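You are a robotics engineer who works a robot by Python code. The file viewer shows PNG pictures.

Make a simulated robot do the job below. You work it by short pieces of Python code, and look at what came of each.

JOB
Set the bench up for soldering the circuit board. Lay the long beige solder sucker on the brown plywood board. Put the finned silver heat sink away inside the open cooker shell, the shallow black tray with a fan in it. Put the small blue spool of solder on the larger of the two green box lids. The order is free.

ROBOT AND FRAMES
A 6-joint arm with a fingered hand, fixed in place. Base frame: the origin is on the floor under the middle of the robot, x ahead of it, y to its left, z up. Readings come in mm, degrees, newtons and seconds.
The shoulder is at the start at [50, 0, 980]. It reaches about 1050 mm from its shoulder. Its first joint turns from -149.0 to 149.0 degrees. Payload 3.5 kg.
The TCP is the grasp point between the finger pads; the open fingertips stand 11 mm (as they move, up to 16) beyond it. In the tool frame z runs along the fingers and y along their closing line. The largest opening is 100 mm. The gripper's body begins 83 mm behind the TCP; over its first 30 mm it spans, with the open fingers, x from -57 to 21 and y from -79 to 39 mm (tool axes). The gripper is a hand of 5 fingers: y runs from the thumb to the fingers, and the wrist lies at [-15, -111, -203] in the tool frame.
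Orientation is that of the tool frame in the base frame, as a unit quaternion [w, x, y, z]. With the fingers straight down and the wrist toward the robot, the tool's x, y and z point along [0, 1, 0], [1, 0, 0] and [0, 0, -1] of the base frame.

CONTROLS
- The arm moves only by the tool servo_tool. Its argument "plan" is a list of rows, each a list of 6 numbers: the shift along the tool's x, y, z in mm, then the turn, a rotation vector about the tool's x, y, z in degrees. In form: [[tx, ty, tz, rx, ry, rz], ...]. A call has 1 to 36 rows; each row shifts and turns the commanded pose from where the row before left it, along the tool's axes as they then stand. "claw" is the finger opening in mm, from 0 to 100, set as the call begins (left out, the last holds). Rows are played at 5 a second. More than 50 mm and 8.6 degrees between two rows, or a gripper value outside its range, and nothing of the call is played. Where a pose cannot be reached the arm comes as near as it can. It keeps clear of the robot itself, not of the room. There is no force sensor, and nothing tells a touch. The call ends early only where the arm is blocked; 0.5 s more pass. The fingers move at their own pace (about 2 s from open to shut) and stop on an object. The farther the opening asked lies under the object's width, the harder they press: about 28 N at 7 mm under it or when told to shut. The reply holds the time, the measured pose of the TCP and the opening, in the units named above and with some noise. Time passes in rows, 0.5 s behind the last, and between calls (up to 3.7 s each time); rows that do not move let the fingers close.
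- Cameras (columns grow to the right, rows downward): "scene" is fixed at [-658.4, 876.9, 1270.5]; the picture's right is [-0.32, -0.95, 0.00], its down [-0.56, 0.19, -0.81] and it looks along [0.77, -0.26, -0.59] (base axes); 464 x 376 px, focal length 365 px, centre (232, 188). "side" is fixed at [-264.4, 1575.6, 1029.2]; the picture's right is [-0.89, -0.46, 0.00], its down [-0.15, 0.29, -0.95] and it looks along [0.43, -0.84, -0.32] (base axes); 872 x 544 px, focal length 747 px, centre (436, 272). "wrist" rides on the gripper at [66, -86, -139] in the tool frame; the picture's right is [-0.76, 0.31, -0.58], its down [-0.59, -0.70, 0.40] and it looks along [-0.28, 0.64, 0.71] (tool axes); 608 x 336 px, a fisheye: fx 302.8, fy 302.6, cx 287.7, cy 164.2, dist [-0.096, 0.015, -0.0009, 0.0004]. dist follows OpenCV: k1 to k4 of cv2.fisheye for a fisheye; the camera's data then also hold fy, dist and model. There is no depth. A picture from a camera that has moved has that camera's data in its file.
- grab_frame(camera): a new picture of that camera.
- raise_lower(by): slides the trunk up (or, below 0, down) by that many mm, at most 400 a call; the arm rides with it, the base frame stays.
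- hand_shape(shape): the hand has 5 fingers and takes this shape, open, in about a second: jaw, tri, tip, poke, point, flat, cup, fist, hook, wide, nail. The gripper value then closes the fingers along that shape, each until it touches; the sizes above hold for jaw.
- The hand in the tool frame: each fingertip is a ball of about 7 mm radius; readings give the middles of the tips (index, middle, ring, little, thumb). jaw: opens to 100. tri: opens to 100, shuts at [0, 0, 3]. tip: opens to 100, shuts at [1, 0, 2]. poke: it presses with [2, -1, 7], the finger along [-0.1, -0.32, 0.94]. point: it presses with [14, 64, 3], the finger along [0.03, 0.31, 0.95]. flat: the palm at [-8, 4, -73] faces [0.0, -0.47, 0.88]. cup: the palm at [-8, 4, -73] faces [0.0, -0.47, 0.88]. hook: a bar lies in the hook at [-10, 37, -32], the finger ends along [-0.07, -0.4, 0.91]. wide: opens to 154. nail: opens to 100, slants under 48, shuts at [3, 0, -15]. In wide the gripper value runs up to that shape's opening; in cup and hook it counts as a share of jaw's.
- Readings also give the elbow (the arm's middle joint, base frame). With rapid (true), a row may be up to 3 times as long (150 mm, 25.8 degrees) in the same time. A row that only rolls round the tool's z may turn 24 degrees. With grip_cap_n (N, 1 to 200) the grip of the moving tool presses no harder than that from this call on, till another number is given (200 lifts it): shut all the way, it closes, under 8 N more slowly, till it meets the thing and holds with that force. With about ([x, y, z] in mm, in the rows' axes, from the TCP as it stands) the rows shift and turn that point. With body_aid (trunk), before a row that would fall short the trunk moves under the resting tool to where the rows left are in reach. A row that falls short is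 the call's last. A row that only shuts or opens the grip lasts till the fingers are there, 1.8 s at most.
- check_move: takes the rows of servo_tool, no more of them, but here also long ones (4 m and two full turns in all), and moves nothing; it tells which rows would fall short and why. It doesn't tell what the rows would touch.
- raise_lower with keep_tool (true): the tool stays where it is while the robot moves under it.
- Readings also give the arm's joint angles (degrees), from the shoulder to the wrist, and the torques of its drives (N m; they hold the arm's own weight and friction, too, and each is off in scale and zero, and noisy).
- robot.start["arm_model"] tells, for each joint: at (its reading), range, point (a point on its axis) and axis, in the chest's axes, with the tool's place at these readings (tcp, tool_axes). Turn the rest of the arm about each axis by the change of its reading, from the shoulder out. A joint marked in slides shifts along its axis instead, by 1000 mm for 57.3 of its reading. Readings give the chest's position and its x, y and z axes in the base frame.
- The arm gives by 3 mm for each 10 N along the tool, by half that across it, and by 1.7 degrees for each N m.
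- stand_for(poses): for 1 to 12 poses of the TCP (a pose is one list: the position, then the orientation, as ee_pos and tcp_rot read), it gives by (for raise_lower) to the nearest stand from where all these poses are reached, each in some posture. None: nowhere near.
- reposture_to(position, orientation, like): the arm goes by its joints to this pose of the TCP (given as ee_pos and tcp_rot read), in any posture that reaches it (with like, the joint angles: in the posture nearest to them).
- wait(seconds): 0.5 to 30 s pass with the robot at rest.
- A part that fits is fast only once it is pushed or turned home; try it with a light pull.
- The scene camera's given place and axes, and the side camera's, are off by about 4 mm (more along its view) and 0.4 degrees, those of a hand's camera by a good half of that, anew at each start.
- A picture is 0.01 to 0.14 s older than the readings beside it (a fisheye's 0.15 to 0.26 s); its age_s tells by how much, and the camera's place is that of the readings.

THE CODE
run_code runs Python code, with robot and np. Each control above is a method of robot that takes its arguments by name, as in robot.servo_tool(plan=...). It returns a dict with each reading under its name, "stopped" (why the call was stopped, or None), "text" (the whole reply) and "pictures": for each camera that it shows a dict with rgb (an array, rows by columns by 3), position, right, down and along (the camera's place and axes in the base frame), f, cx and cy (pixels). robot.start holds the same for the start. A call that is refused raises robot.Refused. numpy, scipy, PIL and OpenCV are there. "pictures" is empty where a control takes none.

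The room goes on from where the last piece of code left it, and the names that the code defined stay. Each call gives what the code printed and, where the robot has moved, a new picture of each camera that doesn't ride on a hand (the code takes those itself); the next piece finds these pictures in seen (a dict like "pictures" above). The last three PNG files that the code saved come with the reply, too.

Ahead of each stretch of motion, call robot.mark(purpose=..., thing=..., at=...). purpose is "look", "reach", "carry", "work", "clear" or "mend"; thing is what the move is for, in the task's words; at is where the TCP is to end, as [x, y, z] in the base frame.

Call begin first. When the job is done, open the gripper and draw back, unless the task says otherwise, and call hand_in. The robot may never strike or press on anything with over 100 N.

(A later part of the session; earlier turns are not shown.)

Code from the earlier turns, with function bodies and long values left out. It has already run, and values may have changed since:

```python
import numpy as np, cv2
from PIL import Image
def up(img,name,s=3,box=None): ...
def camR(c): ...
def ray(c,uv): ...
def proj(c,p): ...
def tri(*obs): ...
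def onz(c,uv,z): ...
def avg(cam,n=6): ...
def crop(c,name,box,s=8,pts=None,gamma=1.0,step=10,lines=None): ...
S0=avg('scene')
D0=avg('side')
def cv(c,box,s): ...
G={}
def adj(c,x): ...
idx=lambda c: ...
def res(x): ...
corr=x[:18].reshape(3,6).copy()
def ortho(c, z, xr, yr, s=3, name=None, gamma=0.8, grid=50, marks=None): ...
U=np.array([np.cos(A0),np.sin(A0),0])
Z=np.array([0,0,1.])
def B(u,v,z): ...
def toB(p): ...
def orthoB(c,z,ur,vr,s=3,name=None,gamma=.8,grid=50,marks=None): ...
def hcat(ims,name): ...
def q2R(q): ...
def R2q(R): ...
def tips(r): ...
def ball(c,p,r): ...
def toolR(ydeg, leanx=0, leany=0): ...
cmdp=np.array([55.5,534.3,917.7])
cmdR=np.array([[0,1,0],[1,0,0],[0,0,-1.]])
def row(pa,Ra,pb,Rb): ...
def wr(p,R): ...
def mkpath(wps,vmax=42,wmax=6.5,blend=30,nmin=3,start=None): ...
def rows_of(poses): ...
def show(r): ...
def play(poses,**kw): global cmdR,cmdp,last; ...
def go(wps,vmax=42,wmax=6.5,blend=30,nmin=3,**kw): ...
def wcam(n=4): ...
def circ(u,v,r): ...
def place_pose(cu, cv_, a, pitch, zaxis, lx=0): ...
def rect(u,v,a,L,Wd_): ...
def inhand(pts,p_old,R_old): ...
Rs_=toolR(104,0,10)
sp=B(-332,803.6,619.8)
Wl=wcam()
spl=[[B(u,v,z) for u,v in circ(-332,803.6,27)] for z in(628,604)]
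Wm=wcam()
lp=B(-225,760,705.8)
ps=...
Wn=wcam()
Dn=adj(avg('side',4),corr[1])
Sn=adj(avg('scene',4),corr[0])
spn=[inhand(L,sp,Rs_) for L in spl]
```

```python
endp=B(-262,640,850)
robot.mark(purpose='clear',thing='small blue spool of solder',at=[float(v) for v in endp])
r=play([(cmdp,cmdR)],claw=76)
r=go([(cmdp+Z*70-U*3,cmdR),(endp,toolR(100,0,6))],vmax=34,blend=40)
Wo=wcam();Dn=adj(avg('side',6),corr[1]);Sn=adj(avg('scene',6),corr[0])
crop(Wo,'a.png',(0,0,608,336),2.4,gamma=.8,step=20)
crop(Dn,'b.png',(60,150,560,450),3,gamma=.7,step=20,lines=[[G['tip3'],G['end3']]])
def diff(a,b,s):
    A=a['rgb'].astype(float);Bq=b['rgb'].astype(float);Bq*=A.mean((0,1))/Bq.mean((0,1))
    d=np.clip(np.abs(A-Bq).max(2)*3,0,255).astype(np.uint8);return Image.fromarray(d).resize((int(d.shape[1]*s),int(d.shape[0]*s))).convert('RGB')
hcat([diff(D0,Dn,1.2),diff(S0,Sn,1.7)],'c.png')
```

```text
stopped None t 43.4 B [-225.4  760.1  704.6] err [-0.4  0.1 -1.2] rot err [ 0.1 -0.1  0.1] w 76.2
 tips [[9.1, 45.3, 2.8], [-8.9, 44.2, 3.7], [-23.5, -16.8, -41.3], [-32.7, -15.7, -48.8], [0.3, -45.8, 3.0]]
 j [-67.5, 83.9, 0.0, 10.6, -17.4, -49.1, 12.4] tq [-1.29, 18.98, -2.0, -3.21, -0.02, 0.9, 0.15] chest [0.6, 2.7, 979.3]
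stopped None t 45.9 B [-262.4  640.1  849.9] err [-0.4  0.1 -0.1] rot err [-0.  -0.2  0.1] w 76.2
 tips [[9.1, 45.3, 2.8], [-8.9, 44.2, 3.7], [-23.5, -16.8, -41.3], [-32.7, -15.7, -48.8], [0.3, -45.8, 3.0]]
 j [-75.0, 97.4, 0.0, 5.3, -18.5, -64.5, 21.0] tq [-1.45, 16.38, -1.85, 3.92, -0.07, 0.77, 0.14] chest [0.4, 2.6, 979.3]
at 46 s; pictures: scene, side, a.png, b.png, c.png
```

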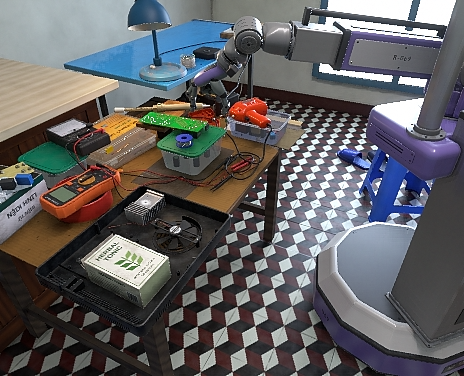

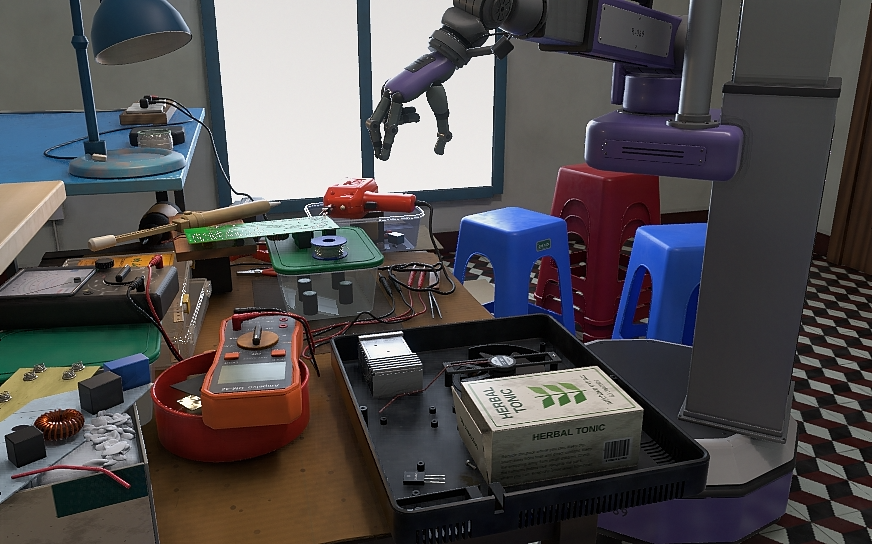

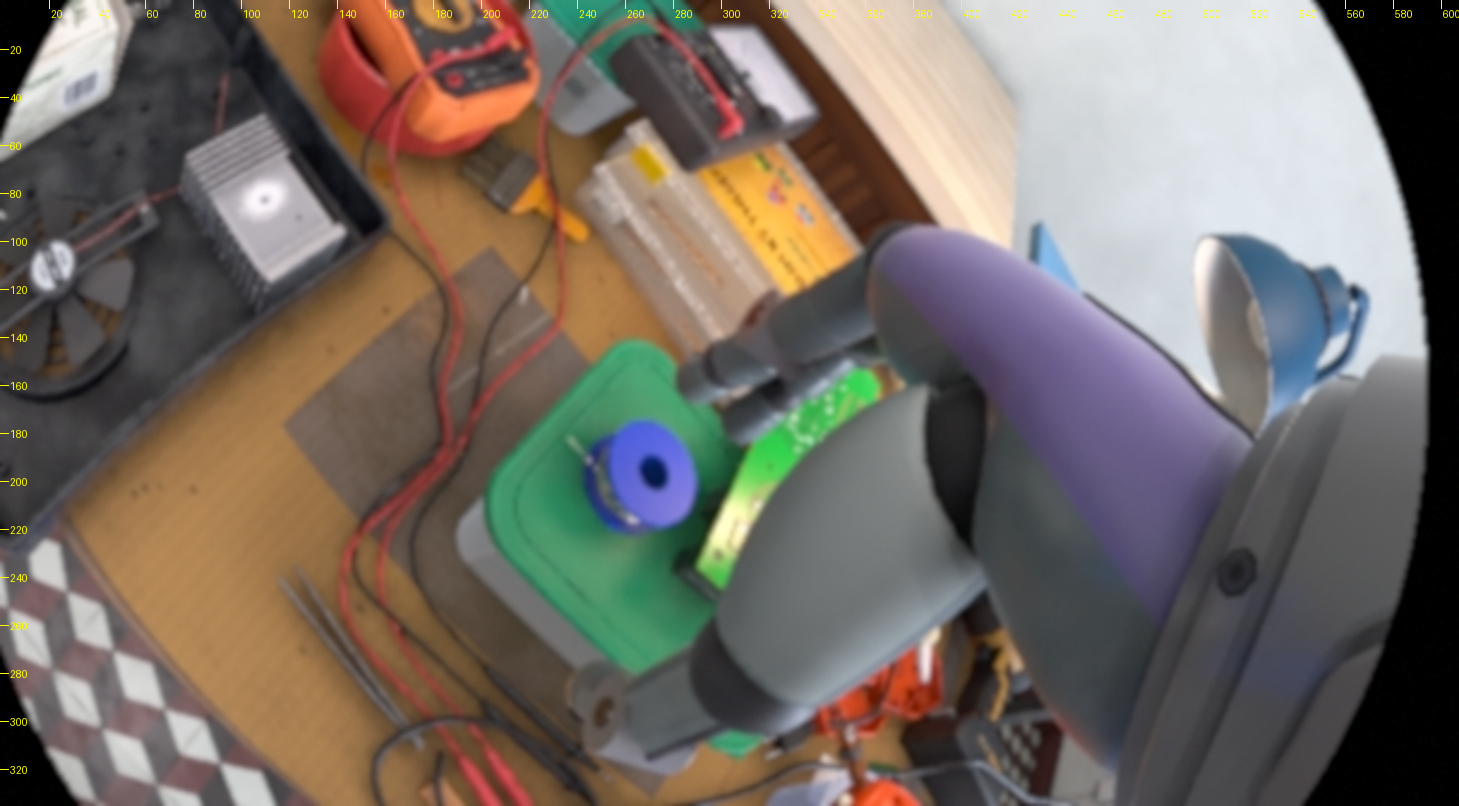

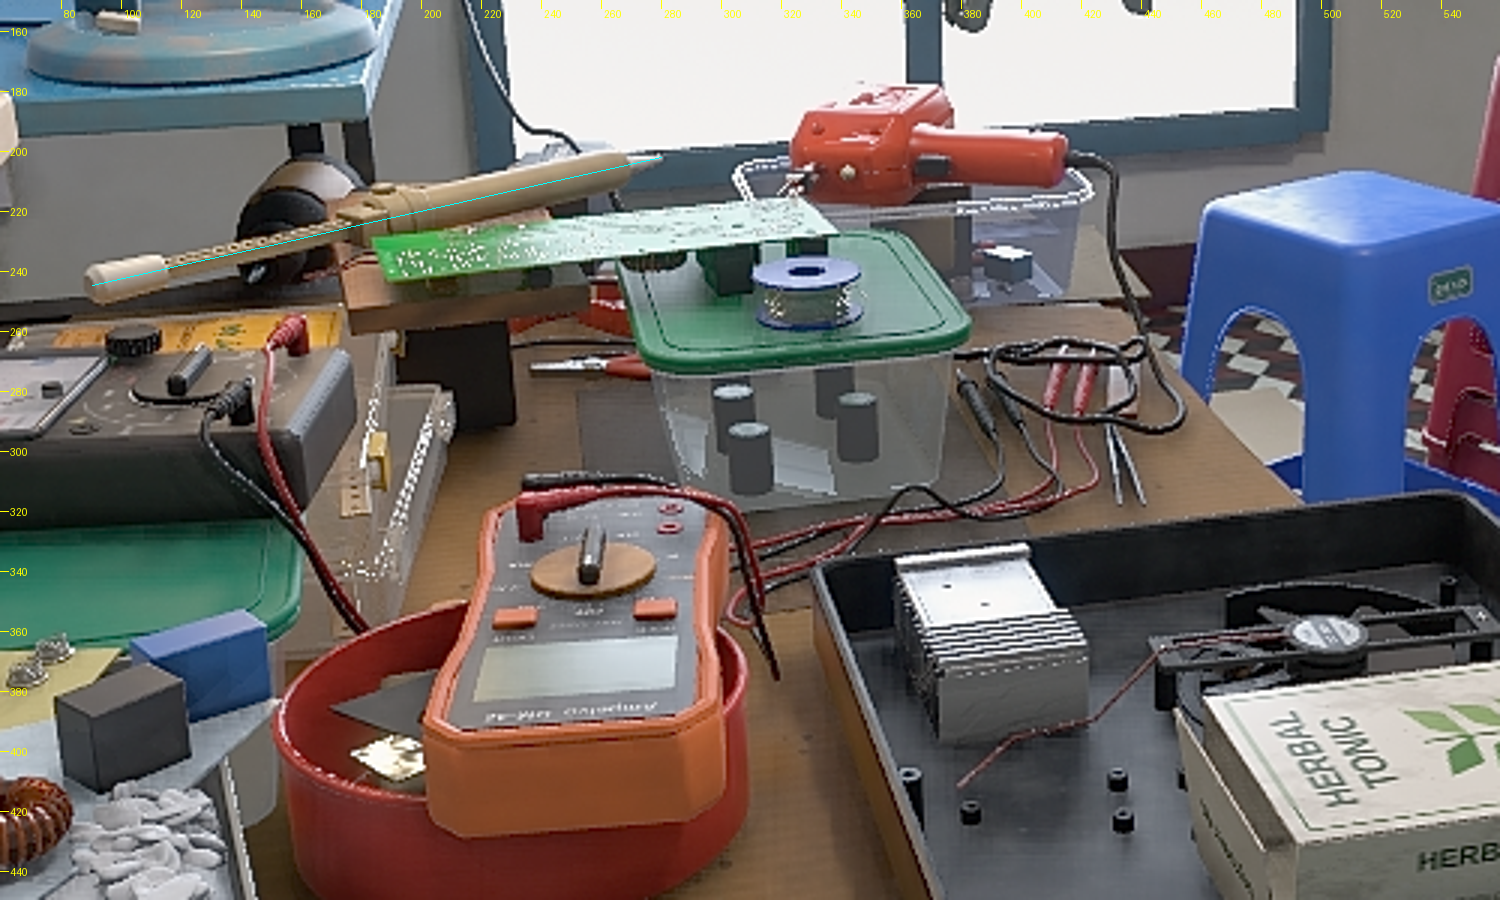

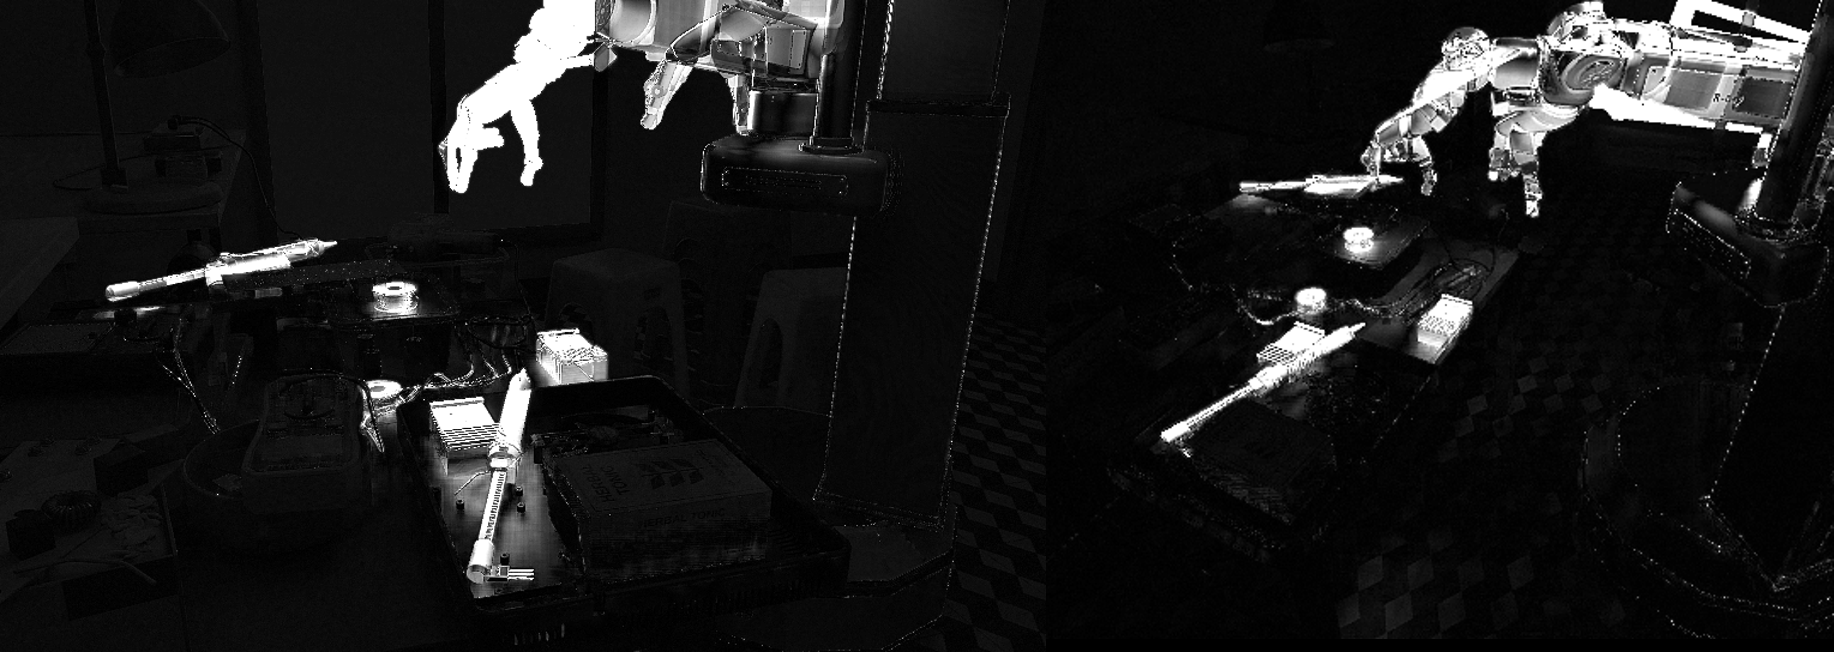

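Request:
hand_in()

```text
Handed in.
```

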